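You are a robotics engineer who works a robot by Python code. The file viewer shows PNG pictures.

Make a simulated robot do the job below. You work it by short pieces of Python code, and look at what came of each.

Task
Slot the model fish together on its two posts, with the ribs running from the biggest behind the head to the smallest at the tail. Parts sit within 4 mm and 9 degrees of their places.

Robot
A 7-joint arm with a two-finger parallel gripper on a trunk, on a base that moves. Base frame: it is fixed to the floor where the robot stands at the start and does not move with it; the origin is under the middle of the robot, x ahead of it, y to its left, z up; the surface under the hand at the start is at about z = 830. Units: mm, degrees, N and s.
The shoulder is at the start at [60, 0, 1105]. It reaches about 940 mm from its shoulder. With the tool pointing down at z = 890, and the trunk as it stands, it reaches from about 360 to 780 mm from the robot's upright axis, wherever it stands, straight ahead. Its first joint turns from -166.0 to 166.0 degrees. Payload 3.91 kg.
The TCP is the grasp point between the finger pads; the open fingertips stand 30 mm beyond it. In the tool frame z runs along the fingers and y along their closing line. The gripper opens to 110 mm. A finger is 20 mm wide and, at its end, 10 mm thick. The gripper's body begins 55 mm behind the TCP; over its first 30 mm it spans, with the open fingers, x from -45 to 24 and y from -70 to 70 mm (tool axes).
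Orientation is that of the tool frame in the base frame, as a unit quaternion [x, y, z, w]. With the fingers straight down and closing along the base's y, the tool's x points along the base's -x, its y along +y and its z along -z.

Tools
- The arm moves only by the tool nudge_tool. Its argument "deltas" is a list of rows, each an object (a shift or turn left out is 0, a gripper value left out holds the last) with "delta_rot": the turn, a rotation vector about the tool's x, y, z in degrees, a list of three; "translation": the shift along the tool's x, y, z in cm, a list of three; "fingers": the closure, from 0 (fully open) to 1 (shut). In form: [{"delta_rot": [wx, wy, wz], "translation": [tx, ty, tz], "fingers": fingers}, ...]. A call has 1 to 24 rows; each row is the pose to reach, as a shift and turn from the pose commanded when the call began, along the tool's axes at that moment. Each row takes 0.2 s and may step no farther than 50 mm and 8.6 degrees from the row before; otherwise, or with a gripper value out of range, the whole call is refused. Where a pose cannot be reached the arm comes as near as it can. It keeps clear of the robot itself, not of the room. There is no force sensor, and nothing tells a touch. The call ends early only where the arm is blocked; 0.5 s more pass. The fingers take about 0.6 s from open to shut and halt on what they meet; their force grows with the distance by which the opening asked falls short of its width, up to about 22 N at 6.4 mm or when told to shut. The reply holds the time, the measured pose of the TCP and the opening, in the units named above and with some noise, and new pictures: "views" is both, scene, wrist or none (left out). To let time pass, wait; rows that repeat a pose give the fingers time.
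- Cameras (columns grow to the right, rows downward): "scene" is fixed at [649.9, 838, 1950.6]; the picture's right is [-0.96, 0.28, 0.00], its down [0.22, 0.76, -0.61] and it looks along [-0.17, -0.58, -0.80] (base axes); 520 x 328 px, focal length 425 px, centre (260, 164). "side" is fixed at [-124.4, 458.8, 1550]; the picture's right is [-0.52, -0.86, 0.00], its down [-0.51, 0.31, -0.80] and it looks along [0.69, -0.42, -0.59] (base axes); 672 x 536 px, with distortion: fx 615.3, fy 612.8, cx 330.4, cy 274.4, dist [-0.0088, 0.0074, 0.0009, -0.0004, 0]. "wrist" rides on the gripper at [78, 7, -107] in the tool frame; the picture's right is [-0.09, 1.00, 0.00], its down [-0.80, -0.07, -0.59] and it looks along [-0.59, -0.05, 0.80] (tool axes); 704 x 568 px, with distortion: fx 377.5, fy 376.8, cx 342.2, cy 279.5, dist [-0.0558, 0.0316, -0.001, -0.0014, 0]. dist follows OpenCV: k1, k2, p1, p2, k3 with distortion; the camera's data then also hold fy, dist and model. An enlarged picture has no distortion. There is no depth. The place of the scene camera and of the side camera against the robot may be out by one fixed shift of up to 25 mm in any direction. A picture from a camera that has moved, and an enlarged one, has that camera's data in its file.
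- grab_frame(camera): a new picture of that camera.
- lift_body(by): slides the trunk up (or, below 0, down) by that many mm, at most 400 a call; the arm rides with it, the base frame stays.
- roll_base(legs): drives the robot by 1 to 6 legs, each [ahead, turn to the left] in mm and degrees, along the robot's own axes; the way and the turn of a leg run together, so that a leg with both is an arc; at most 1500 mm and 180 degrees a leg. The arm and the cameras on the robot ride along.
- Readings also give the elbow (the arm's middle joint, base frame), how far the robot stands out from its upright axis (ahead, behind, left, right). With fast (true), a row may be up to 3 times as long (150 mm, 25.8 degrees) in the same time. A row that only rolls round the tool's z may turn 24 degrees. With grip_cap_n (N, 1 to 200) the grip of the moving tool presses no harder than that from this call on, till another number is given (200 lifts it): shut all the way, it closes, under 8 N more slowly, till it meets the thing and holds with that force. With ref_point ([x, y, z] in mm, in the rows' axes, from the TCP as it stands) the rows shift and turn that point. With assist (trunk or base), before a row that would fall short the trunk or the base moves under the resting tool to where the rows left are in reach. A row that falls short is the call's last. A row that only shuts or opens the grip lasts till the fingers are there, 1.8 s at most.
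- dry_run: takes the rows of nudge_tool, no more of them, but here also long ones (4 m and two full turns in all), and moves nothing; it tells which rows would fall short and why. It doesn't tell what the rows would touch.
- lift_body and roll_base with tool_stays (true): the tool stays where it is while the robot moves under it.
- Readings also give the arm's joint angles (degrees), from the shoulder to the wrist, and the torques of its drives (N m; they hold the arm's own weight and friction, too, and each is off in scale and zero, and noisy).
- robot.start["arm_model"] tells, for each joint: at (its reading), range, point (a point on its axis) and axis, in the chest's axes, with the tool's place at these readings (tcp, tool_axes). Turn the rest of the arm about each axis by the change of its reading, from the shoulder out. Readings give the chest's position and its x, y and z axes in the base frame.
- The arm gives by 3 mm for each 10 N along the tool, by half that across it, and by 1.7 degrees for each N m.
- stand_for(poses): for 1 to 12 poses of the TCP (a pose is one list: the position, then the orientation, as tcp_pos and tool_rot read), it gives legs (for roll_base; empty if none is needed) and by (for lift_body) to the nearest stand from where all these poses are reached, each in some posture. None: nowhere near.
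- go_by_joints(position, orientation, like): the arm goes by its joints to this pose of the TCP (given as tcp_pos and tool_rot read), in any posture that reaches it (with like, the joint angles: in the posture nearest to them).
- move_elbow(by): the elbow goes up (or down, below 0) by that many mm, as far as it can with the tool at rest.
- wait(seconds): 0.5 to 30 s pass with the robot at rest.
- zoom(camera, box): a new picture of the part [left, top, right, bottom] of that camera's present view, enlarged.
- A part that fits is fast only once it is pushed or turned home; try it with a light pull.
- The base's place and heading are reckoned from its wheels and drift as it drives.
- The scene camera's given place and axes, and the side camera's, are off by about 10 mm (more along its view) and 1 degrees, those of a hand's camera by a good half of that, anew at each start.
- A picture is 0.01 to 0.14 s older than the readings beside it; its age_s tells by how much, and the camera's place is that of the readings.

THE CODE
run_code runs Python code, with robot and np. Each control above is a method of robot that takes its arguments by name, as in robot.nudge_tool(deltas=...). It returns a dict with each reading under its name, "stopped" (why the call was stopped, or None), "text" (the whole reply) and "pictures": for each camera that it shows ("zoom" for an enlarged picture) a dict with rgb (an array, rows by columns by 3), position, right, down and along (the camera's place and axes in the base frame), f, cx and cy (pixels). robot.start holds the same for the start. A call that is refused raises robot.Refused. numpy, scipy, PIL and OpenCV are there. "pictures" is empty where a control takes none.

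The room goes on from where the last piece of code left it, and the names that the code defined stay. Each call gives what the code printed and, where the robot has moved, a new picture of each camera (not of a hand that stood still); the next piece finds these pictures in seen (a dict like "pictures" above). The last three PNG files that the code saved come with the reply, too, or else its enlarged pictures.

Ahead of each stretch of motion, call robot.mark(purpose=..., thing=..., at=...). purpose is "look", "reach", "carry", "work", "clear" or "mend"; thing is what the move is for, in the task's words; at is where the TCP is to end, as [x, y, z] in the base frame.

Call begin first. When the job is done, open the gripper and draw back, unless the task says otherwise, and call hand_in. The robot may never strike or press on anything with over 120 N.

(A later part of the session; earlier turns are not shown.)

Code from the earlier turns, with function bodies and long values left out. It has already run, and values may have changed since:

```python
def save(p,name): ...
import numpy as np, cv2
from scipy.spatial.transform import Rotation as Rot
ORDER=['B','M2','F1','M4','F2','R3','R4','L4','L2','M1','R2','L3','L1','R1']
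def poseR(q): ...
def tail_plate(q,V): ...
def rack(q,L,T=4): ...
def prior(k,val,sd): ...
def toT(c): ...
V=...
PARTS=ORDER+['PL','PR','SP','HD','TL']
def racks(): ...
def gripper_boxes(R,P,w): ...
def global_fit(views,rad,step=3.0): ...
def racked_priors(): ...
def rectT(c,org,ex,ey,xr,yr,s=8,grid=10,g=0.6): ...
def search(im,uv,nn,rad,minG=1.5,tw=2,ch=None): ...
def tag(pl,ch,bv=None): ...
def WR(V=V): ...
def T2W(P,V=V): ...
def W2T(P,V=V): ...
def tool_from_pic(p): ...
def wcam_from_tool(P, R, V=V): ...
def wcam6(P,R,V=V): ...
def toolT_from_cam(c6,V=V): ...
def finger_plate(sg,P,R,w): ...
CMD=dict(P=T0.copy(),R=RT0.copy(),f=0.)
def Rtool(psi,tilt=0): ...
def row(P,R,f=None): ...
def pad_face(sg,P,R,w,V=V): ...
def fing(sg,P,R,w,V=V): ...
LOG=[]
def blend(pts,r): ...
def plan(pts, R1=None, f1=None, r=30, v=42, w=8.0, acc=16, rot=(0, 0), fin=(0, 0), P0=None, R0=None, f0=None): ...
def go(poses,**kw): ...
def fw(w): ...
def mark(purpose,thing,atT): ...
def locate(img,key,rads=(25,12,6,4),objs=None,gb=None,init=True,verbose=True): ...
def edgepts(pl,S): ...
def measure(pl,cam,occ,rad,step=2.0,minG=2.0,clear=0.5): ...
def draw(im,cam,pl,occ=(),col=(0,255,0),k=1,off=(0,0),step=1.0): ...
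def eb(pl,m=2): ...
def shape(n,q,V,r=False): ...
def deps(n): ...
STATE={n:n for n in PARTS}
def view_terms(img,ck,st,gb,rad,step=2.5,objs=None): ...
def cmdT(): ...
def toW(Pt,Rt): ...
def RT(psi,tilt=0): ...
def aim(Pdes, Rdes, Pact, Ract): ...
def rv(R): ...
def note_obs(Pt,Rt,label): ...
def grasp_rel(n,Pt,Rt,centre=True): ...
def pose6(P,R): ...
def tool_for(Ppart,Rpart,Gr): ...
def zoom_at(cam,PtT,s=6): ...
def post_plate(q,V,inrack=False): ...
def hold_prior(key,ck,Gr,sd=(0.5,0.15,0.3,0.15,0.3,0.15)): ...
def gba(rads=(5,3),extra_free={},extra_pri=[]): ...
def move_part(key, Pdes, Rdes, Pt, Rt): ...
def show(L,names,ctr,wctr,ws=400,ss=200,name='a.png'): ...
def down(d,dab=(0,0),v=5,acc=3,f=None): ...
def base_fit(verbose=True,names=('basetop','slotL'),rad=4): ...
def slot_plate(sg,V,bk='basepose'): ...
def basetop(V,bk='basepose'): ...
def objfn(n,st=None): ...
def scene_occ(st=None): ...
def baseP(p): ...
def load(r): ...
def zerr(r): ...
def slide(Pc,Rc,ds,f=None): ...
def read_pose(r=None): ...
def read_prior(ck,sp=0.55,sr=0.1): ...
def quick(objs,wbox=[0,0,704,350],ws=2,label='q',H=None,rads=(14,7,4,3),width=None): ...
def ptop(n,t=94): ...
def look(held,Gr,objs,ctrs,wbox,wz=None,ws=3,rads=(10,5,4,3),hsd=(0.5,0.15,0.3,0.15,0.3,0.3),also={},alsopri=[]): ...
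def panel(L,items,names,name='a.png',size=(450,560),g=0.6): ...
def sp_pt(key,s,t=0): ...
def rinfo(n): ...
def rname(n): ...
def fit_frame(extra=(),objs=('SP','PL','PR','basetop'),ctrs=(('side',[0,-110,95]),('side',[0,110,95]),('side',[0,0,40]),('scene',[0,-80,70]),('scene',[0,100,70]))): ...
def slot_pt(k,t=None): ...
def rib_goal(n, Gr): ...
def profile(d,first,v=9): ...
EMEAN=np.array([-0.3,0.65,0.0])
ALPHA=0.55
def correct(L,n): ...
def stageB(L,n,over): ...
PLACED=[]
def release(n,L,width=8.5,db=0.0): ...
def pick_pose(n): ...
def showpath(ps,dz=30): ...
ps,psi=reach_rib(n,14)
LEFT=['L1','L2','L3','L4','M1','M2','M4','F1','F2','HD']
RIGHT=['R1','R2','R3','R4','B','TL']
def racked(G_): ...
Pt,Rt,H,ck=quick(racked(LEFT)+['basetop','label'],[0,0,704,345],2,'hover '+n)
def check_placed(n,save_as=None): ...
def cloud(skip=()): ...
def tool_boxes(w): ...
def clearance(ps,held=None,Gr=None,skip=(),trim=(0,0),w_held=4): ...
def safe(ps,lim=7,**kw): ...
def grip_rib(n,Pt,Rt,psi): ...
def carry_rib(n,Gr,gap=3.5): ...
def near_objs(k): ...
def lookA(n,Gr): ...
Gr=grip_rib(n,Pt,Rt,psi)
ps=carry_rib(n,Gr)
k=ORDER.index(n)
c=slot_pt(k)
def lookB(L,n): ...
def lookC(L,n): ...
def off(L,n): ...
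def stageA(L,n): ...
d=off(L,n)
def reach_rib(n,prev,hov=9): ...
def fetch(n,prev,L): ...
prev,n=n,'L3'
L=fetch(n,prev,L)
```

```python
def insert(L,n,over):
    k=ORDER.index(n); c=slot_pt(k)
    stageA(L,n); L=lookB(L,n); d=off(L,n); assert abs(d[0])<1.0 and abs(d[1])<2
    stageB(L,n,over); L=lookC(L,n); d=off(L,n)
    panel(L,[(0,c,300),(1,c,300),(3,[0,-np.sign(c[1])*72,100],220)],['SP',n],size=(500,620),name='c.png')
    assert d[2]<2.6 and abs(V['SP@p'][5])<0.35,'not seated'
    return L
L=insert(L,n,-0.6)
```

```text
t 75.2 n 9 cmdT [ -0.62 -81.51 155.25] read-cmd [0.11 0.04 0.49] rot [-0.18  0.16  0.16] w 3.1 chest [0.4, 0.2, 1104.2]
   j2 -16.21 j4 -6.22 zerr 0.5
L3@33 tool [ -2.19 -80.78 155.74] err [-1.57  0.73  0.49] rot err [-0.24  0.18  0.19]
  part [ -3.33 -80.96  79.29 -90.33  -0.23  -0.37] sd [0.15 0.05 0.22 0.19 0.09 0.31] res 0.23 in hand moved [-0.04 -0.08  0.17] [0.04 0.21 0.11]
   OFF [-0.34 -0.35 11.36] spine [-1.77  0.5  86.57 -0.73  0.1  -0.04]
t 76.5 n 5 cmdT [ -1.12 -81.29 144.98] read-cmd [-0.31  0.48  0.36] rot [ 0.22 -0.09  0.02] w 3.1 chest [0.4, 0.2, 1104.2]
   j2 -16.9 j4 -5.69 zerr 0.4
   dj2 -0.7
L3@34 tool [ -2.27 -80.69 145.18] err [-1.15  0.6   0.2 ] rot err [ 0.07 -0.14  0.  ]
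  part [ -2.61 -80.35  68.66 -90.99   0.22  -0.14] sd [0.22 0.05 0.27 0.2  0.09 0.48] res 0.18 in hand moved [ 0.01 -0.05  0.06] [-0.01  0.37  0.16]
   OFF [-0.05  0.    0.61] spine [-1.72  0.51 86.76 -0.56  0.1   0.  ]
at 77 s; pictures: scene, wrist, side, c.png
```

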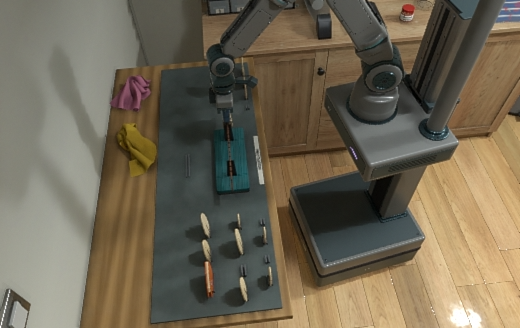

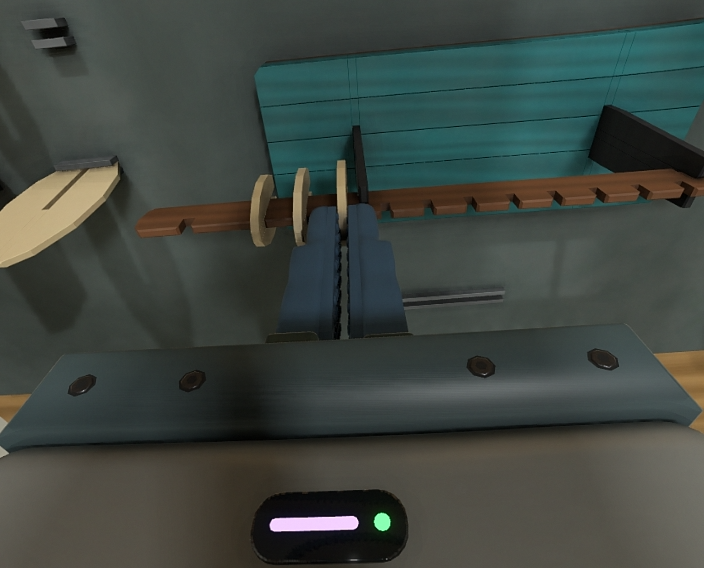

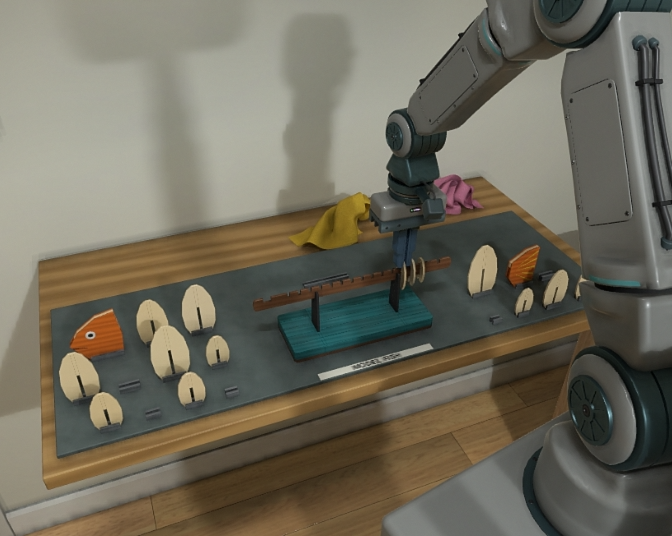

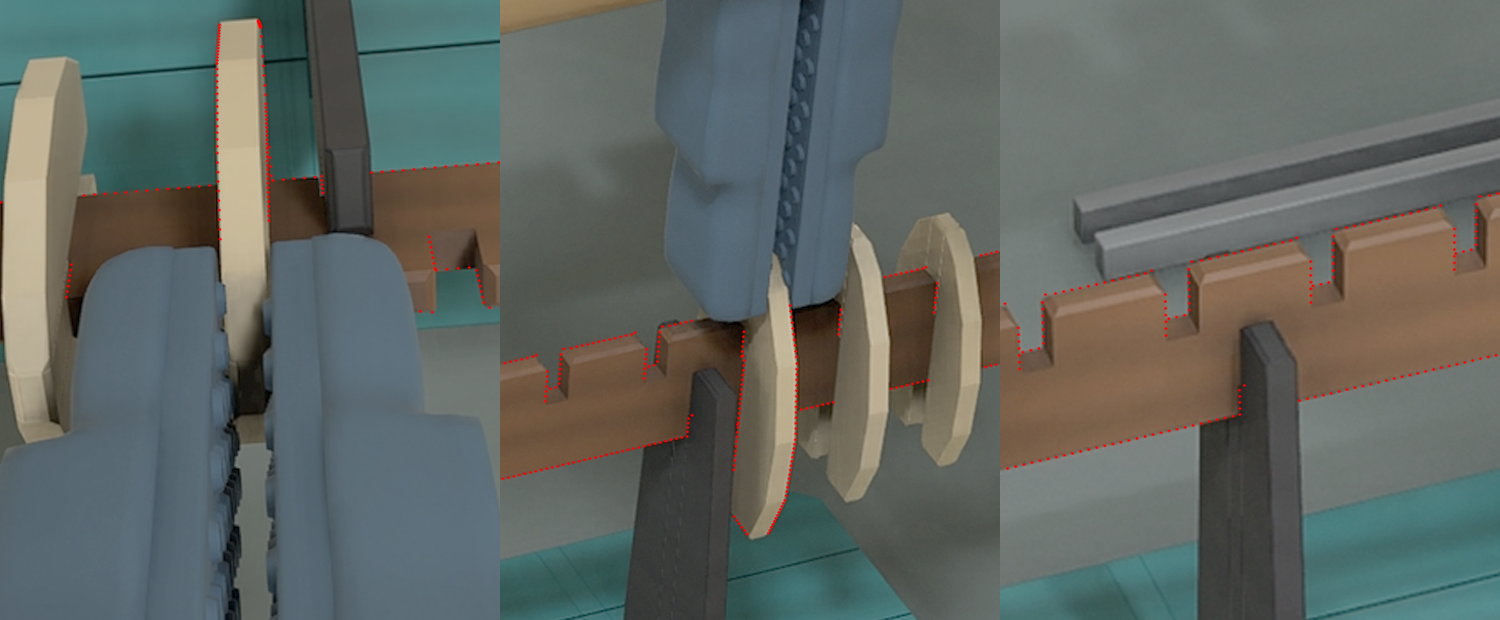

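```python
def plan(pts,R1=None,f1=None,r=30,v=42,w=8.0,acc=16,rot=(0,0),fin=(0,0),slow=None):
    P0,R0,f0=CMD['P'],CMD['R'],CMD['f']
    R1=R0 if R1 is None else R1; f1=f0 if f1 is None else f1
    X,s=blend([P0]+list(pts),r); L=s[-1]
    def ramp(a,b):
        u=np.clip((s-a)/max(L-a-b,1e-6),0,1); return 0.5*u+0.5*u*u*(3-2*u)
    ur=ramp(*rot); uf=ramp(*fin); rv_=Rot.from_matrix(R0.T@R1).as_rotvec(); ang=np.degrees(np.linalg.norm(rv_))
    ds=s[1]-s[0]; sm=(s[1:]+s[:-1])/2
    vl=np.minimum(v,w*ds/np.maximum(np.diff(ur)*ang,1e-12))
    vl=np.minimum(vl,np.minimum(np.sqrt(2*acc*sm),np.sqrt(2*acc*(L-sm))))
    if slow: vl=np.where(sm<slow[0],np.minimum(vl,slow[1]),vl)
    for i in range(1,len(vl)): vl[i]=min(vl[i],np.sqrt(vl[i-1]**2+2*acc*ds))
    for i in range(len(vl)-2,-1,-1): vl[i]=min(vl[i],np.sqrt(vl[i+1]**2+2*acc*ds))
    t=np.r_[0,np.cumsum(ds/vl)]; n=max(1,int(np.ceil(t[-1]-0.05))); out=[]
    for tk in np.arange(1,n+1)*t[-1]/n:
        out.append((np.array([np.interp(tk,t,X[:,i]) for i in range(3)]),R0@Rot.from_rotvec(rv_*np.interp(tk,t,ur)).as_matrix(),f0+(f1-f0)*np.interp(tk,t,uf)))
    return out
def carry_rib(n,Gr,gap=4.0):
    k,h,w,st,ov=rinfo(n); Pg,Rg=rib_goal(n,Gr)
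    Ps,Rd=tool_for(Pg,Rg,Gr); Pd,_=tool_for([Pg[0],Pg[1],slot_pt(k)[2]+gap],Rg,Gr)
    P0t,_=cmdT(); Pd=Pd-EMEAN
    for clear in (20,28,36,44,52,60,68,76):
      for r0 in ((75,50),(50,35),(30,25)):
        z=Pd[2]+clear
        ps=plan([T2W([P0t[0],P0t[1],z]),T2W([Pd[0],Pd[1],z]),T2W(Pd)],WR()@Rd,r=[r0,(min(60,clear*1.6),clear*0.9)],rot=(z-P0t[2]-r0[0]*0.9,16),acc=14,slow=(10,6))
        c=clearance(ps,held=n,Gr=Gr,trim=(0,10))
        if min(v[0] for v in c.values())>=11: break
      else: continue
      break
    else: raise RuntimeError(c)
    print('   clear',clear,r0,c); mark('carry',rname(n),Ps); return ps
EMEAN=np.array([-0.6,0.65,0.0]); ALPHA=0.65
prev,n=n,'R2'
L=fetch(n,prev,L)
```

```text
t 77.2 n 1 cmdT [ -1.12 -81.09 144.98] read-cmd [-0.43  0.36  0.36] rot [ 0.22 -0.09  0.02] w 8.1 chest [0.4, 0.3, 1104.2]
   reach clearance {'bod': (52.0, 'B', (-76, -289, 98)), 'cam': (95.2, 'SP', (-76, -289, 98)), 'tip': (12.6, 'R2', (-76, -289, 98)), 'fin': (32.2, 'R2', (-76, -289, 98))}
t 81.2 n 15 cmdT [ -76.9  -289.8    98.63] read-cmd [ 0.51 -0.99  1.51] rot [0.38 0.28 0.17] w 22.2 chest [0.4, 0.1, 1104.2]
hover R2 res 0.15 tool [ -77.29 -290.89   99.49] err [-0.39 -1.09  0.86] rot err [0.29 0.25 0.14]
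placed L3 slot top - notch floor [-0.27  0.03  0.17] angles [-0.42 -0.54  0.27] res 0.16 159
   clearance {'bod': (30.4, 'B', (-76, -288, 75)), 'cam': (74.4, 'SP', (-76, -288, 75)), 'tip': (33.9, 'R3', (-76, -288, 75)), 'fin': (36.5, 'R3', (-76, -288, 75))}
t 82.7 n 5 cmdT [ -76.69 -288.63   75.18] read-cmd [ 1.24  0.64 -0.44] rot [-0.12 -0.03 -0.06] w 3.0 chest [0.3, 0.1, 1104.2]
grip R2 res 0.13 tool [ -76.62 -287.87   75.04] err [ 0.08  0.76 -0.14] rot err [-0.1  -0.03 -0.05]
   in hand [-1.25  0.   75.04]
   clear 44 (75, 50) {'bod': (31.0, 'B', (-76, -288, 75)), 'cam': (75.0, 'SP', (-76, -288, 75)), 'tip': (32.8, 'R3', (-76, -288, 75)), 'fin': (35.5, 'R3', (-76, -288, 75)), 'hel': (11.6, 'L3', (-4, -66, 203))}
t 86.8 n 18 cmdT [ -3.33 -63.12 188.12] read-cmd [ 0.62  0.25 -0.79] rot [ 0.23  0.31 -0.28] w 3.0 chest [0.2, 0.2, 1104.7]
R2@37 tool [ -3.95 -62.09 187.66] err [-0.62  1.03 -0.47] rot err [ 0.2   0.1  -0.11]
  part [ -2.37 -61.77 113.32  89.49  -0.16   0.11] sd [0.12 0.05 0.18 0.15 0.09 0.27] res 0.22 in hand moved [-0.08  0.07 -0.7 ] [ 0.04  0.01 -0.16]
   OFF [-0.06  0.59 47.51] spine [-1.69  0.54 86.76 -0.52  0.1   0.  ]
at 87 s; pictures: scene, wrist, side, a.png, b.png
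```

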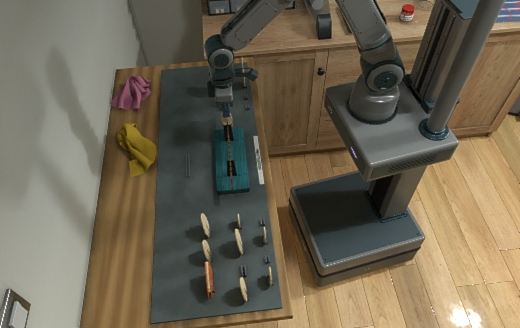

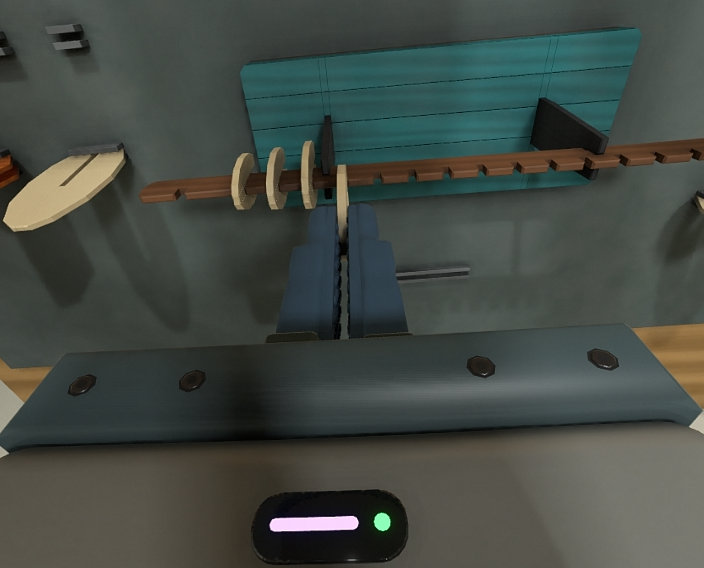

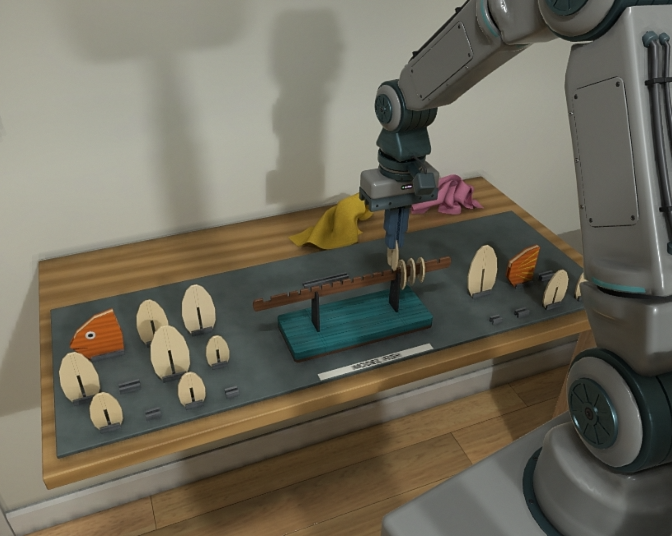

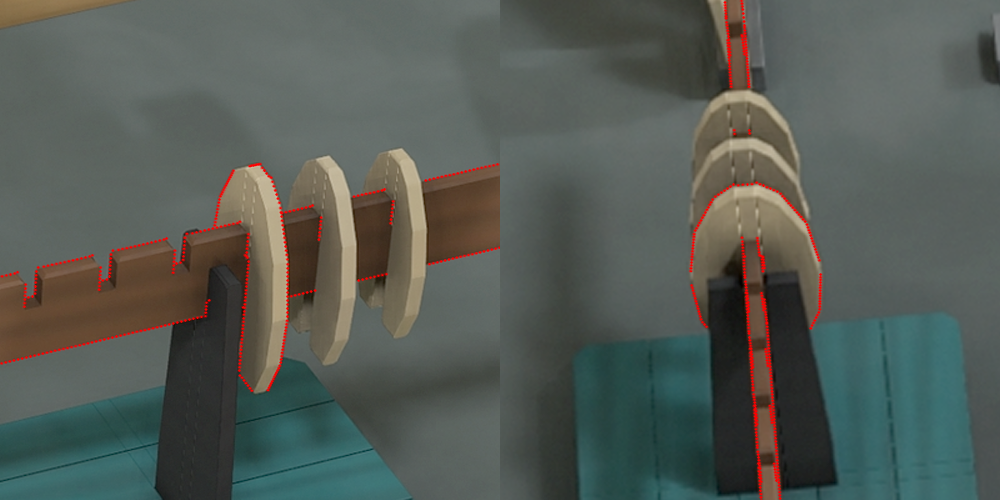

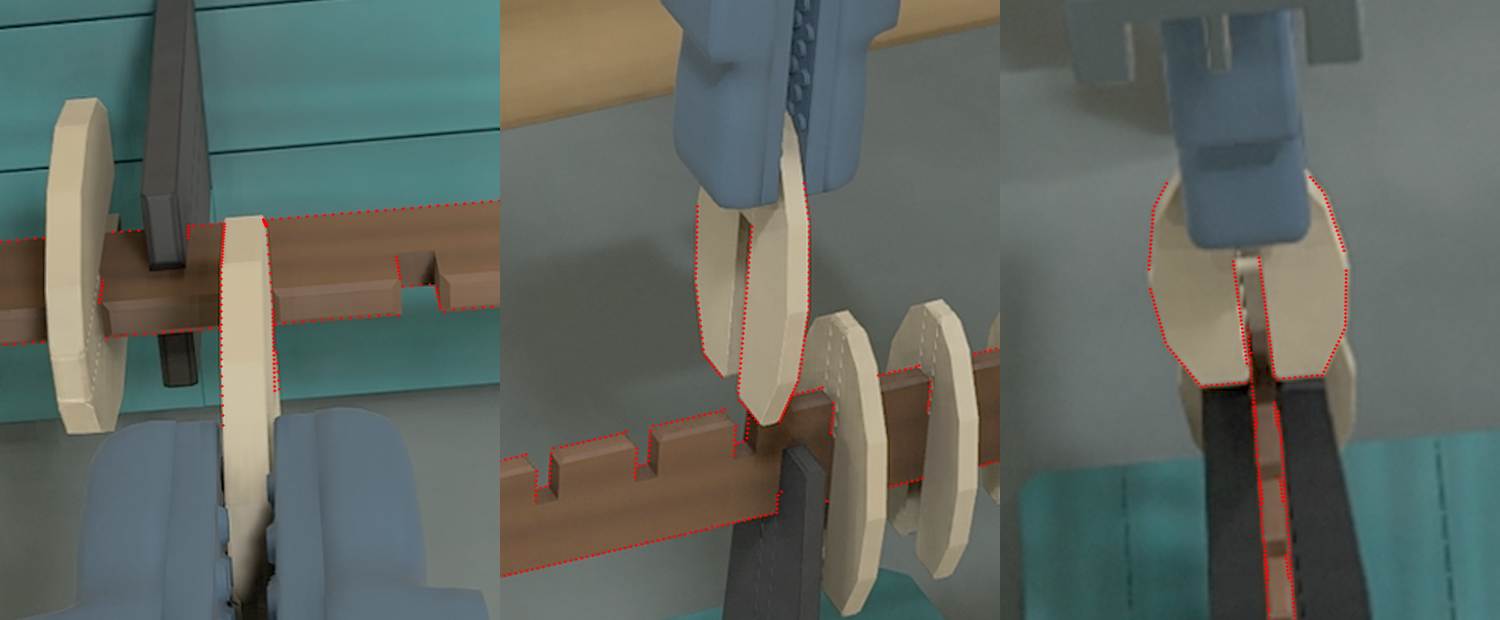

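```python
L=insert(L,n,0.6)
prev,n=n,'M1'
L=fetch(n,prev,L)
```

```text
t 89.0 n 9 cmdT [ -3.33 -63.46 151.19] read-cmd [ 0.11 -0.61 -0.55] rot [ 0.33  0.27 -0.23] w 3.0 chest [0.4, 0.3, 1104.7]
   j2 -16.47 j4 -6.0 zerr -0.6
R2@38 tool [ -4.23 -62.98 151.11] err [-0.9   0.48 -0.08] rot err [ 0.21  0.12 -0.15]
  part [ -3.   -62.83  76.68  89.25  -0.09  -0.09] sd [0.13 0.05 0.17 0.18 0.08 0.28] res 0.21 in hand moved [ 0.41 -0.06  0.09] [-0.01 -0.15  0.15]
   OFF [-0.44 -0.07 10.87] spine [-2.04  0.19 86.76 -0.55  0.1   0.  ]
t 90.5 n 5 cmdT [ -2.92 -63.4  139.64] read-cmd [-0.29  1.05 -0.2 ] rot [-0.12  0.09  0.19] w 3.0 chest [0.1, 0.3, 1104.7]
   j2 -15.9 j4 -5.46 zerr -0.2
   dj2 0.6
R2@39 tool [ -3.73 -62.67 140.37] err [-0.81  0.73  0.73] rot err [-0.11 -0.05  0.21]
  part [ -2.29 -62.89  65.91  89.83   0.24   0.09] sd [0.14 0.04 0.18 0.18 0.09 0.35] res 0.18 in hand moved [-0.17  0.04  0.04] [-0.    0.22 -0.06]
   OFF [ 0.02 -0.28  0.07] spine [-1.84  0.53 86.75 -0.4   0.1  -0.03]
t 91.1 n 1 cmdT [ -2.92 -63.2  139.64] read-cmd [ 0.64 -0.41 -0.9 ] rot [-0.13  0.21  0.19] w 8.0 chest [0.3, 0.2, 1104.6]
   reach clearance {'bod': (62.1, 'M2', (-9, 240, 103)), 'cam': (90.1, 'SP', (-9, 240, 103)), 'tip': (12.6, 'M1', (-9, 240, 103)), 'fin': (32.2, 'M1', (-9, 240, 103))}
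t 95.2 n 16 cmdT [ -9.08 240.45 103.13] read-cmd [-0.33 -1.03  0.21] rot [0.31 0.19 0.26] w 22.2 chest [0.2, 0.3, 1104.8]
hover M1 res 0.14 tool [-10.17 240.52 103.55] err [-1.09  0.07  0.42] rot err [0.3  0.19 0.31]
placed R2 slot top - notch floor [ 0.04 -0.23 -0.15] angles [ 0.19  0.47 -0.66] res 0.09 192
   clearance {'bod': (38.9, 'M2', (-8, 240, 77)), 'cam': (64.7, 'SP', (-8, 240, 77)), 'tip': (33.3, 'M2', (-8, 240, 77)), 'fin': (35.2, 'M2', (-8, 240, 77))}
t 96.8 n 6 cmdT [ -8.31 240.4   77.43] read-cmd [ 0.72 -0.97 -0.39] rot [0.03 0.11 0.05] w 3.1 chest [0.3, 0.3, 1104.7]
grip M1 res 0.16 tool [ -8.87 240.82  77.13] err [-0.56  0.42 -0.3 ] rot err [0.   0.07 0.07]
   in hand [ 0.11  0.   77.13]
   clear 20 (75, 50) {'bod': (39.4, 'M2', (-8, 240, 78)), 'cam': (65.3, 'SP', (-8, 240, 78)), 'tip': (32.8, 'M2', (-8, 240, 78)), 'fin': (35.0, 'M2', (-8, 240, 78)), 'hel': (14.4, 'SP', (-1, -40, 200))}
t 100.9 n 18 cmdT [ -1.15 -45.11 190.23] read-cmd [ 0.39  0.24 -2.19] rot [-0.24 -0.09  0.02] w 3.0 chest [-0.8, 0.7, 1103.8]
M1@42 tool [ -1.54 -44.51 189.04] err [-0.39  0.6  -1.19] rot err [-0.26 -0.25  0.08]
  part [ -1.35 -44.68 112.49 -90.17  -0.18   0.15] sd [0.09 0.03 0.12 0.1  0.06 0.2 ] res 0.21 in hand moved [-0.21  0.18 -0.58] [-0.08  0.1  -0.15]
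   OFF [ 0.68 -0.06 48.91] spine [-1.88  0.49 86.75 -0.34  0.1  -0.03]
at 101 s; pictures: scene, wrist, side, c.png, a.png, b.png
```

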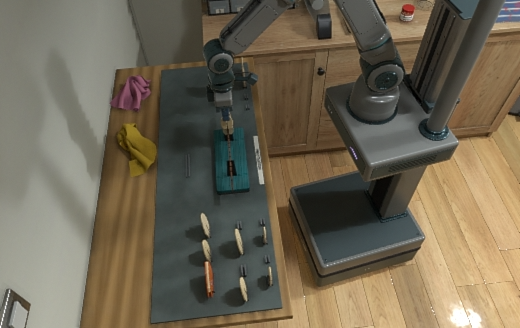

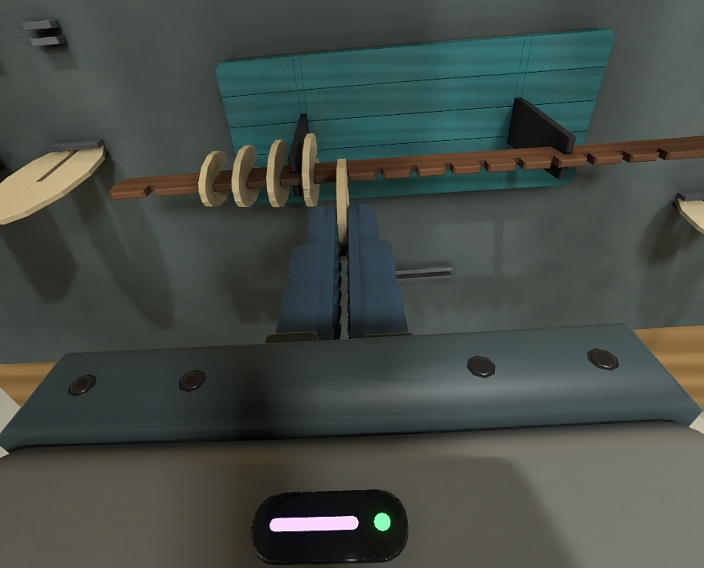

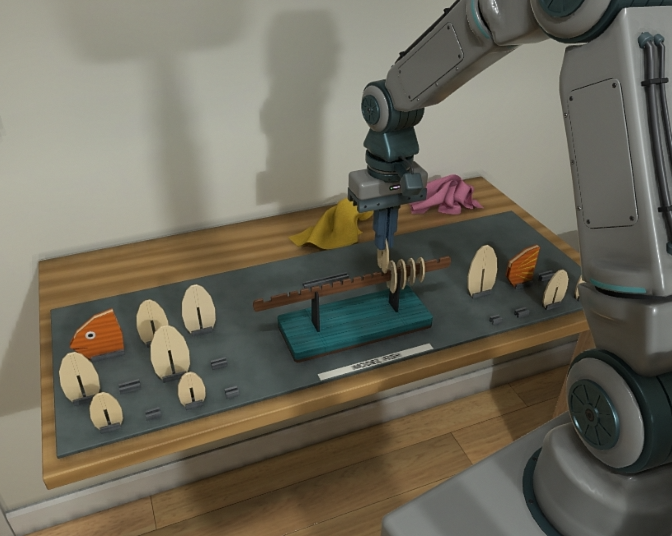

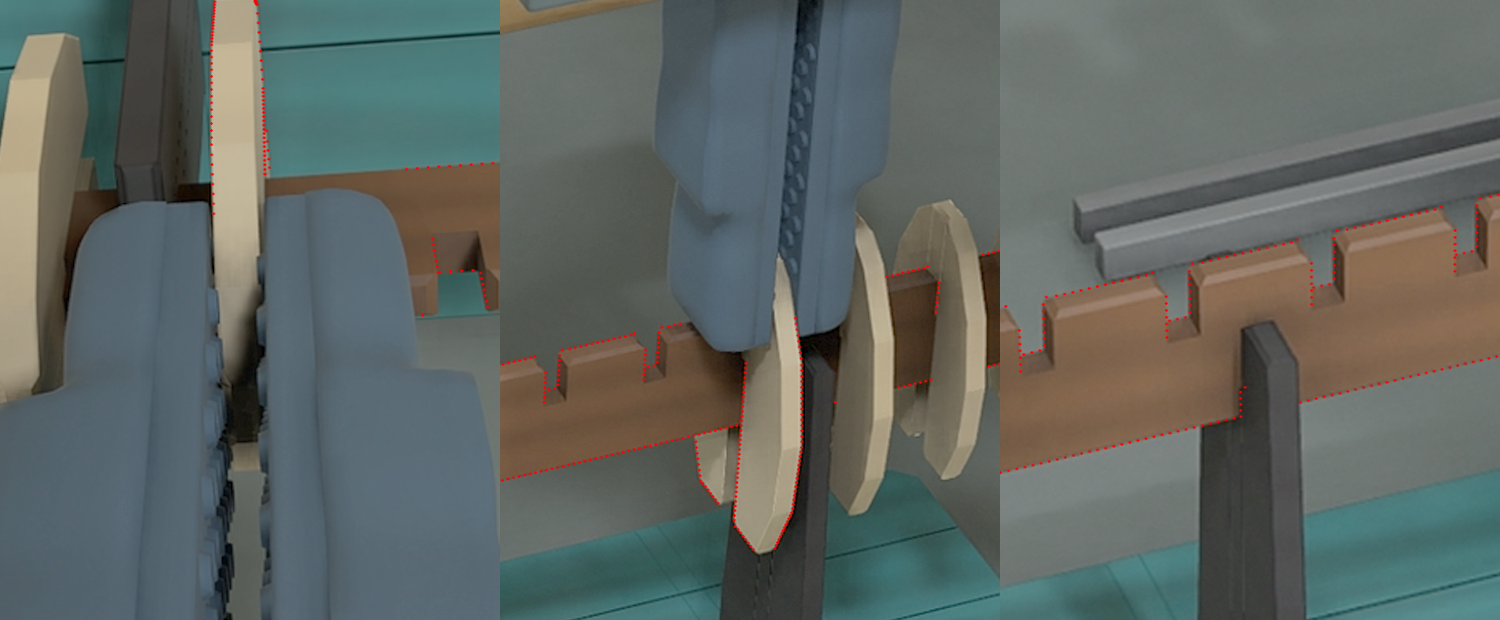

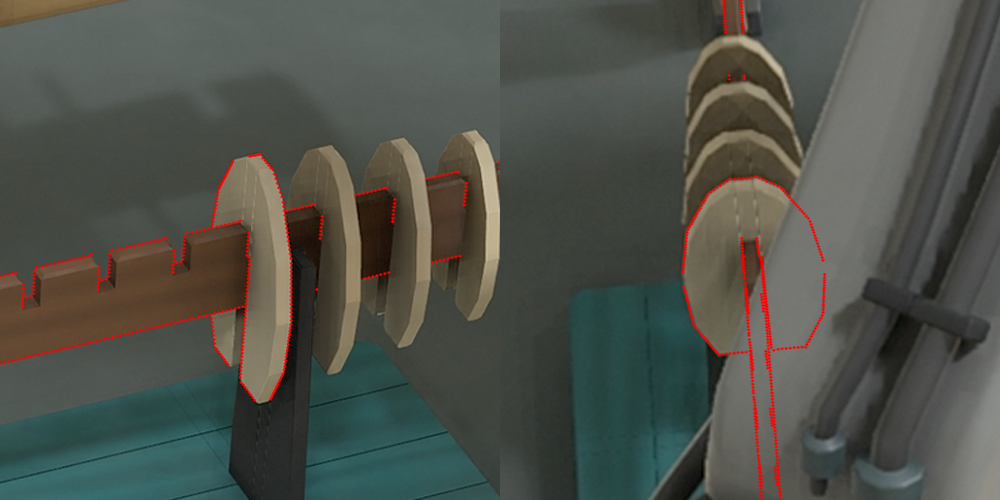

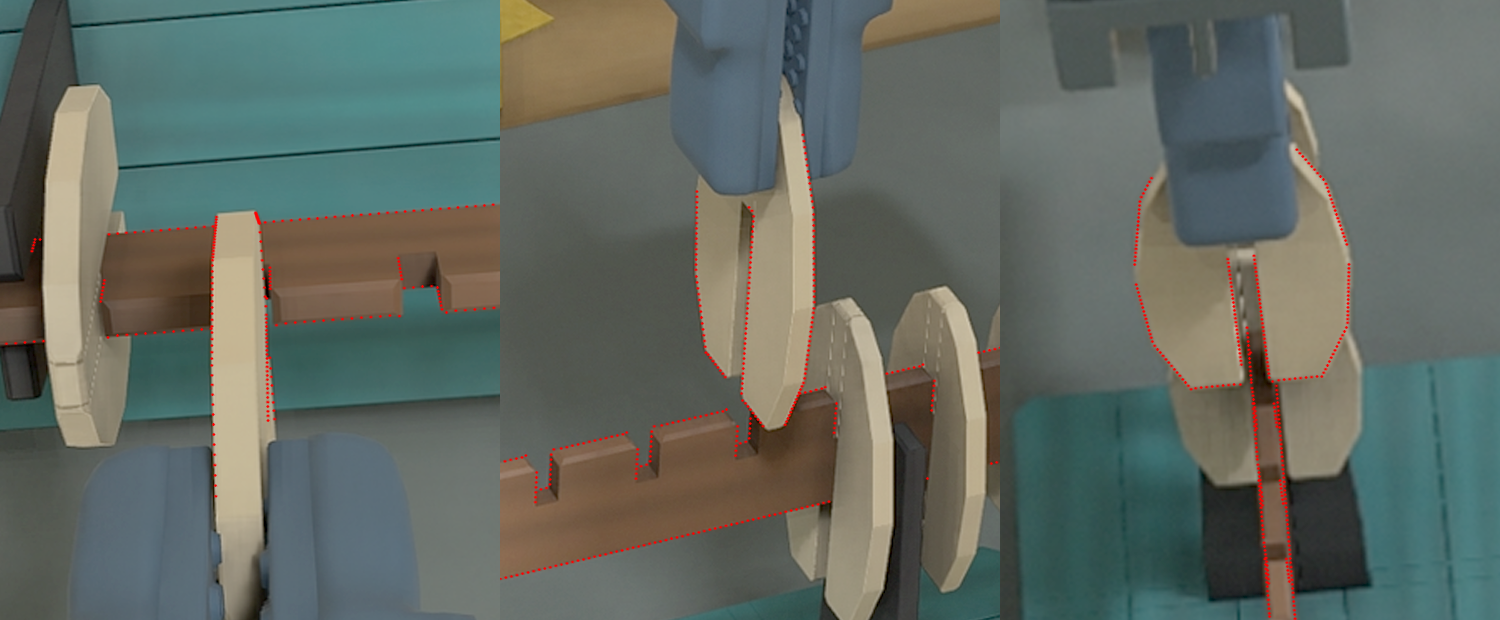

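```python
def frame_free(full=False):
    return dict(also={'SP@p':[0,1,2,3,5] if full else [0,1,3],'bp1':None,'PL@p':[0,1,4,5],'PR@p':[0,1,4,5]},
      alsopri=[prior('SP@p',V['SP@p'].copy(),[.4,.5,1,.15,1,1]),prior('bp1',V['bp1'].copy(),[.15,.15,.05]),prior('PL@p',V['PL@p'].copy(),[.15,.15,1,1,.3,.3]),prior('PR@p',V['PR@p'].copy(),[.15,.15,1,1,.3,.3])])
def near_objs(k): return ['SP','PR','PL','basetop','label']+[m for m in('B','M1','F1','TL') if STATE[m]==m]
def lookA(n,Gr):
    k=ORDER.index(n); c=slot_pt(k)
    return look(n,Gr,near_objs(k),[('side',c+[0,0,15]),('scene',c+[0,0,15]),('side',[0,80,25]),('side',[0,-80,25])],[0,0,704,345],None,hsd=(0.5,0.15,0.6,0.15,0.4,0.3),**frame_free())
def lookB(L,n):
    k=ORDER.index(n); c=slot_pt(k)
    return look(n,L['G'],near_objs(k),[('side',c),('scene',c)],[118,0,586,345],None,hsd=(0.4,0.1,0.4,0.15,0.4,0.3),**frame_free())
def lookC(L,n):
    k=ORDER.index(n); c=slot_pt(k)
    return look(n,L['G'],near_objs(k),[('side',c),('scene',c),('side',[0,-np.sign(c[1])*100,100])],[118,0,586,345],None,hsd=(0.4,0.1,1.5,0.15,1,0.3),**frame_free(True))
L=insert(L,n,0.6)
prev,n=n,'L2'
L=fetch(n,prev,L); print(V['bp1'])
```

```text
t 103.2 n 9 cmdT [ -1.64 -45.19 151.18] read-cmd [0.84 0.   0.36] rot [-0.33 -0.15  0.27] w 3.0 chest [-0.8, 0.8, 1103.8]
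   j2 -16.76 j4 -6.32 zerr 0.4
M1@43 tool [ -2.49 -44.71 151.23] err [-0.85  0.48  0.05] rot err [-0.36 -0.28  0.25]
  part [ -2.37 -44.95  74.91 -90.3   -0.17   0.13] sd [0.13 0.05 0.18 0.16 0.07 0.26] res 0.15 in hand moved [ 0.03 -0.05 -0.23] [-0.03 -0.02  0.15]
   OFF [-0.21 -0.35 11.33] spine [-1.99  0.51 86.75 -0.37  0.1  -0.03]
t 104.5 n 5 cmdT [ -1.42 -45.01 139.3 ] read-cmd [ 0.83 -0.85  0.74] rot [0.18 0.09 0.37] w 3.0 chest [-1.0, 0.7, 1103.9]
   j2 -15.76 j4 -5.21 zerr 0.7
   dj2 1.0
M1@44 tool [ -2.14 -44.34 140.45] err [-0.72  0.67  1.15] rot err [ 0.15 -0.01  0.25]
  part [ -2.53 -43.82  63.68 -90.31   0.37  -0.05] sd [0.15 0.05 0.19 0.16 0.08 0.32] res 0.15 in hand moved [0.1  0.01 0.45] [ 0.01 -0.12  0.04]
   OFF [-0.21  0.31  0.13] spine [-2.06  0.64 86.79 -0.32  0.1   0.07]
t 105.1 n 1 cmdT [ -1.42 -44.81 139.3 ] read-cmd [-0.38 -1.06 -1.16] rot [0.18 0.09 0.37] w 8.2 chest [-0.9, 0.7, 1103.7]
   reach clearance {'bod': (63.0, 'M2', (-77, 294, 107)), 'cam': (111.5, 'SP', (-77, 294, 107)), 'tip': (10.8, 'M1', (-1, -44, 168)), 'fin': (32.2, 'L2', (-77, 294, 107))}
t 109.3 n 16 cmdT [-77.1  294.79 107.62] read-cmd [ 1.26  0.01 -0.38] rot [ 0.09 -0.07  0.1 ] w 22.1 chest [-0.9, 0.9, 1103.8]
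hover L2 res 0.12 tool [-77.42 295.28 107.18] err [-0.31  0.49 -0.44] rot err [ 0.02 -0.06  0.08]
placed M1 slot top - notch floor [ 0.05 -0.24 -0.  ] angles [ 0.07 -0.27  0.27] res 0.10 264
   clearance {'bod': (37.1, 'M2', (-76, 294, 81)), 'cam': (90.5, 'SP', (-76, 294, 81)), 'tip': (48.9, 'M2', (-76, 294, 81)), 'fin': (46.6, 'M2', (-76, 294, 81))}
t 111.0 n 6 cmdT [-76.95 294.4   81.62] read-cmd [ 0.85 -0.46  0.12] rot [ 0.01 -0.04  0.06] w 3.2 chest [-0.8, 1.0, 1103.8]
grip L2 res 0.09 tool [-77.52 294.23  81.79] err [-0.57 -0.16  0.17] rot err [-0.03 -0.05  0.06]
   in hand [-0.61  0.   81.79]
   clear 20 (75, 50) {'bod': (37.7, 'M2', (-76, 294, 82)), 'cam': (91.0, 'SP', (-76, 294, 82)), 'tip': (48.6, 'M1', (-3, -21, 205)), 'fin': (55.7, 'M2', (-76, 294, 82)), 'hel': (14.6, 'SP', (-3, -21, 205))}
t 114.9 n 18 cmdT [ -2.14 -27.03 194.88] read-cmd [-0.68 -1.25 -2.05] rot [-0.12  0.07  0.17] w 3.2 chest [-0.9, 0.7, 1103.5]
L2@47 tool [ -3.53 -26.55 193.9 ] err [-1.39  0.48 -0.98] rot err [-0.19  0.05  0.21]
  part [ -2.79 -26.75 113.66 -89.97  -0.21   0.  ] sd [0.12 0.05 0.13 0.12 0.06 0.22] res 0.21 in hand moved [-0.24  0.08 -1.55] [ 0.02 -0.05 -0.14]
   OFF [-0.8  -0.09 52.34] spine [-1.87  0.51 86.79 -0.29  0.1   0.07]
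[-1.15  0.34 -0.37]
at 115 s; pictures: scene, wrist, side, c.png, a.png, b.png
```

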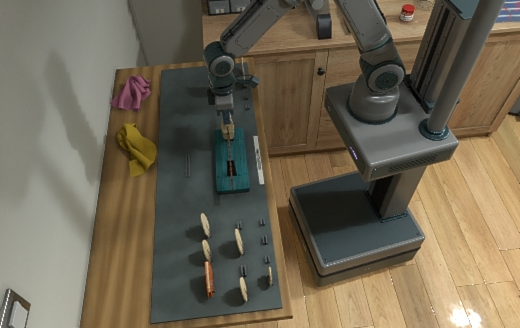

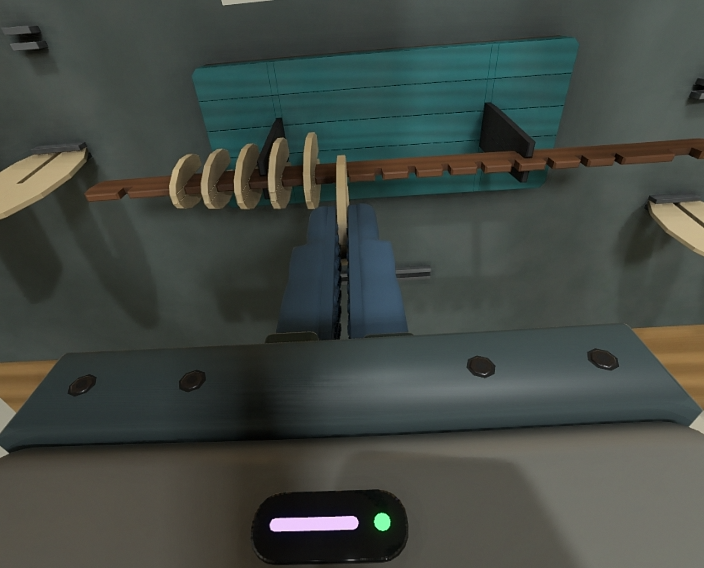

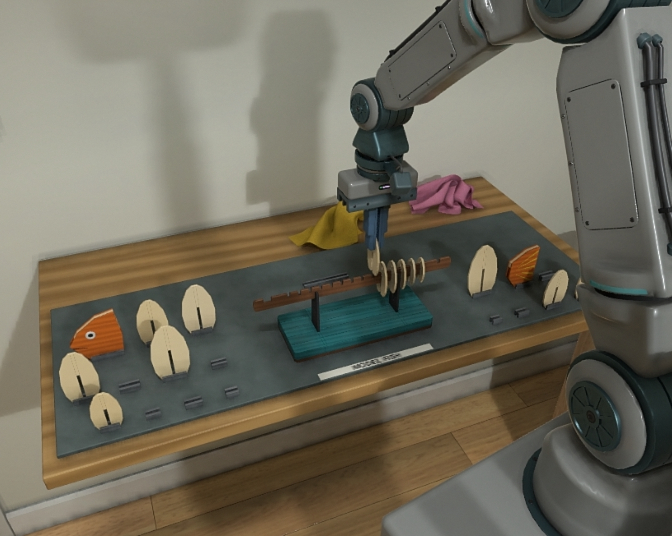

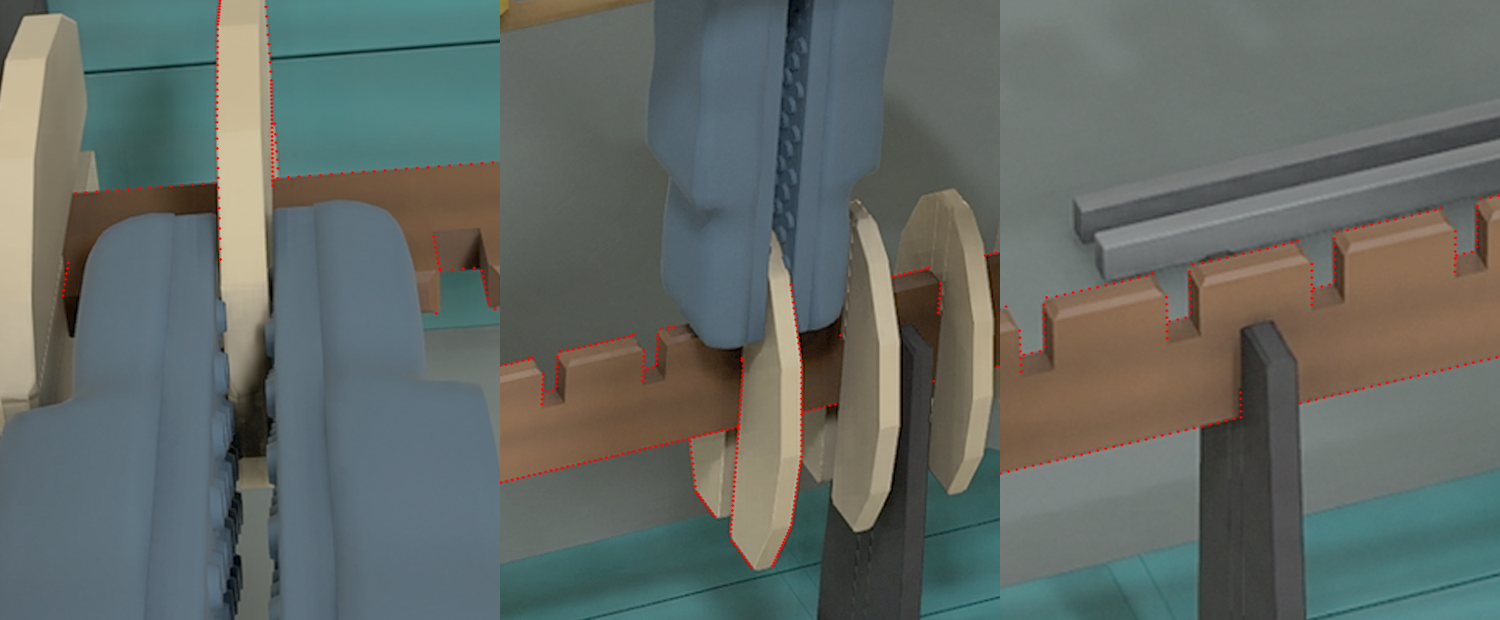

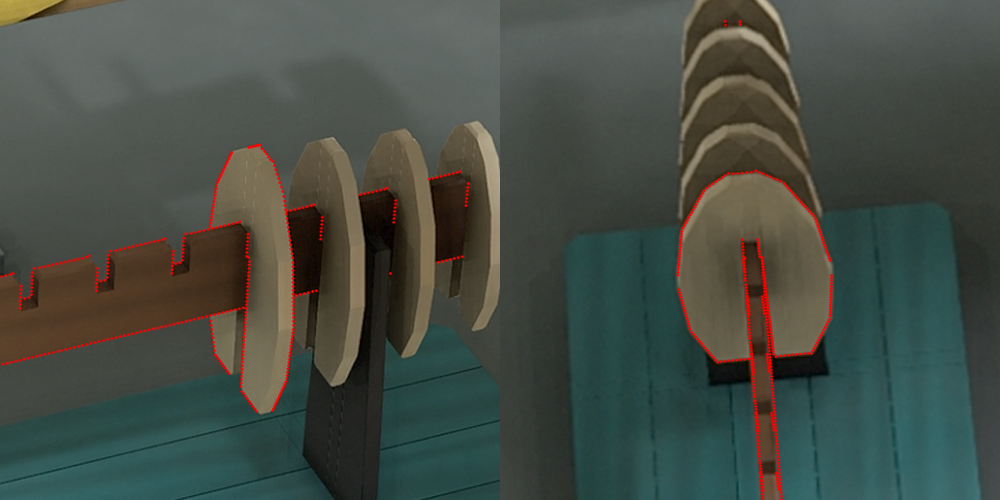

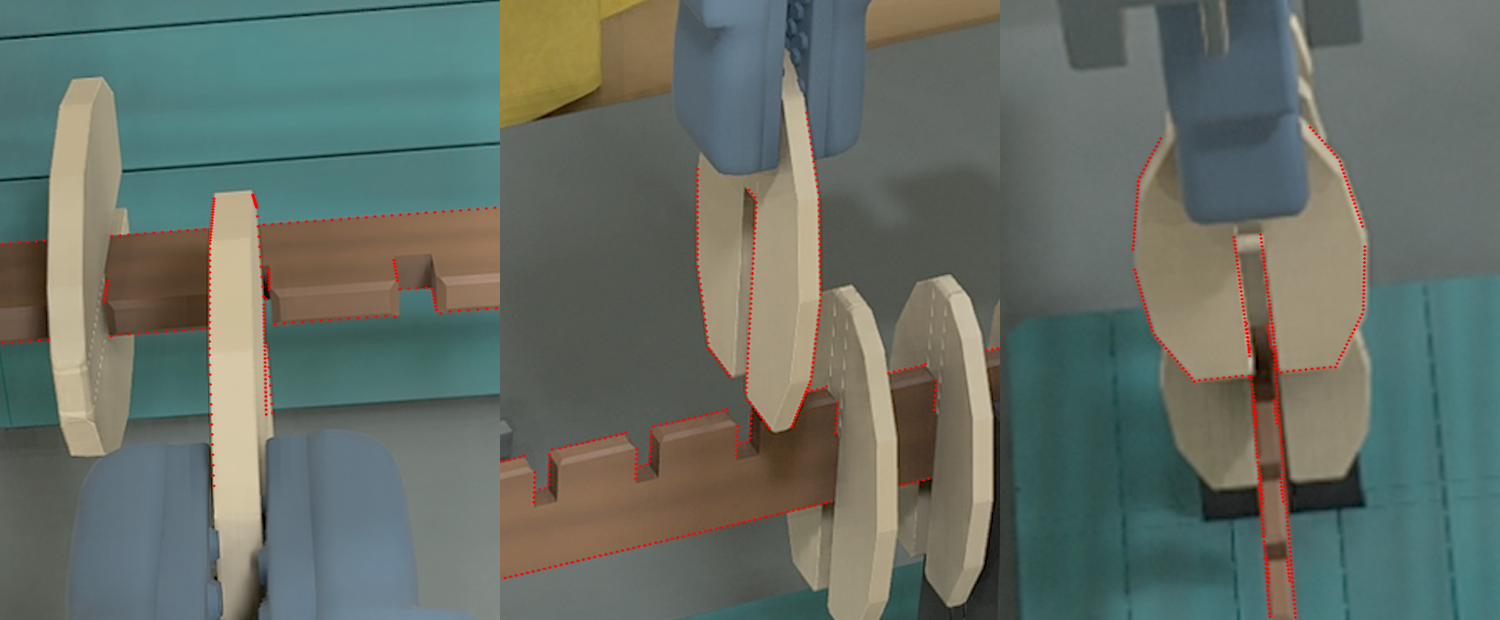

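```python
L=insert(L,n,0.6)
prev,n=n,'L4'
L=fetch(n,prev,L); print(V['bp1'])
```

```text
t 117.0 n 9 cmdT [ -1.6  -27.16 152.61] read-cmd [-0.28  1.07 -1.47] rot [-0.28  0.17 -0.16] w 3.2 chest [-0.8, 0.8, 1103.4]
   j2 -16.9 j4 -6.08 zerr -1.5
L2@48 tool [ -2.59 -25.28 152.37] err [-0.99  1.88 -0.24] rot err [-0.32  0.02 -0.05]
  part [ -2.12 -25.49  72.25 -90.61  -0.19  -0.1 ] sd [0.13 0.05 0.16 0.15 0.07 0.25] res 0.16 in hand moved [ 0.28 -0.05 -0.12] [-0.01  0.11  0.13]
   OFF [ 0.01  1.18 10.92] spine [-1.94  0.48 86.79 -0.31  0.1   0.07]
t 118.3 n 5 cmdT [ -1.8  -28.05 140.84] read-cmd [ 1.69 -0.07  0.1 ] rot [0.11 0.18 0.13] w 3.2 chest [-0.7, 0.8, 1103.5]
   j2 -16.93 j4 -5.66 zerr 0.1
   dj2 -0.0
L2@49 tool [ -2.28 -27.81 141.8 ] err [-0.48  0.24  0.96] rot err [0.2  0.13 0.23]
  part [ -1.99 -27.18  61.84 -90.15   0.43  -0.03] sd [0.15 0.05 0.2  0.15 0.07 0.29] res 0.15 in hand moved [ 0.15  0.   -0.16] [-0.02 -0.09  0.1 ]
   OFF [ 0.06 -0.12  0.52] spine [-1.91 -0.35 86.78 -0.31  0.1   0.03]
t 119.1 n 1 cmdT [ -1.8  -27.85 140.84] read-cmd [ 1.61 -0.38 -0.1 ] rot [0.11 0.18 0.13] w 8.3 chest [-0.8, 0.8, 1103.4]
   reach clearance {'bod': (66.9, 'L2', (-1, -27, 141)), 'cam': (121.0, 'L2', (-1, -27, 141)), 'tip': (11.0, 'L2', (-2, -24, 170)), 'fin': (32.3, 'L4', (-77, 415, 112))}
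t 123.5 n 17 cmdT [-77.13 415.08 112.11] read-cmd [-1.03  0.29 -0.97] rot [0.07 0.09 0.1 ] w 21.9 chest [-0.9, 1.0, 1103.4]
hover L4 res 0.15 tool [-79.47 416.17 112.23] err [-2.34  1.1   0.12] rot err [0.07 0.06 0.13]
placed L2 slot top - notch floor [ 0.08  0.58 -0.05] angles [ 0.07 -0.3   0.35] res 0.10 282
   clearance {'bod': (50.2, 'M4', (-75, 414, 86)), 'cam': (101.4, 'M2', (-75, 414, 86)), 'tip': (47.5, 'M4', (-75, 414, 86)), 'fin': (45.3, 'M4', (-75, 414, 86))}
t 125.1 n 6 cmdT [-75.35 414.2   86.11] read-cmd [ 0.52 -1.   -1.77] rot [0.19 0.22 0.19] w 2.9 chest [-0.9, 0.9, 1103.4]
grip L4 res 0.09 tool [-76.15 414.88  85.27] err [-0.8   0.68 -0.84] rot err [0.16 0.18 0.24]
   in hand [-0.03  0.   85.27]
   clear 20 (75, 50) {'bod': (50.9, 'M4', (-75, 414, 86)), 'cam': (101.9, 'M2', (-75, 414, 86)), 'tip': (49.6, 'L2', (-2, -4, 208)), 'fin': (54.4, 'M4', (-75, 414, 86)), 'hel': (14.6, 'SP', (-2, -4, 208))}
t 129.3 n 19 cmdT [ -1.52 -10.01 198.38] read-cmd [-0.22 -1.03  0.26] rot [0.   0.12 0.04] w 2.9 chest [-0.9, 0.8, 1103.6]
L4@52 tool [ -2.93  -9.82 199.05] err [-1.41  0.19  0.67] rot err [-0.16  0.02  0.12]
  part [ -2.43  -9.96 114.53 -90.07  -0.14  -0.08] sd [0.11 0.04 0.13 0.1  0.06 0.2 ] res 0.17 in hand moved [-0.33  0.1  -0.75] [-0.02  0.06 -0.12]
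   OFF [-0.59 -1.12 55.45] spine [-1.76  0.27 86.78 -0.34  0.1   0.03]
[-1.12  0.14 -0.38]
at 129 s; pictures: scene, wrist, side, c.png, a.png, b.png
```

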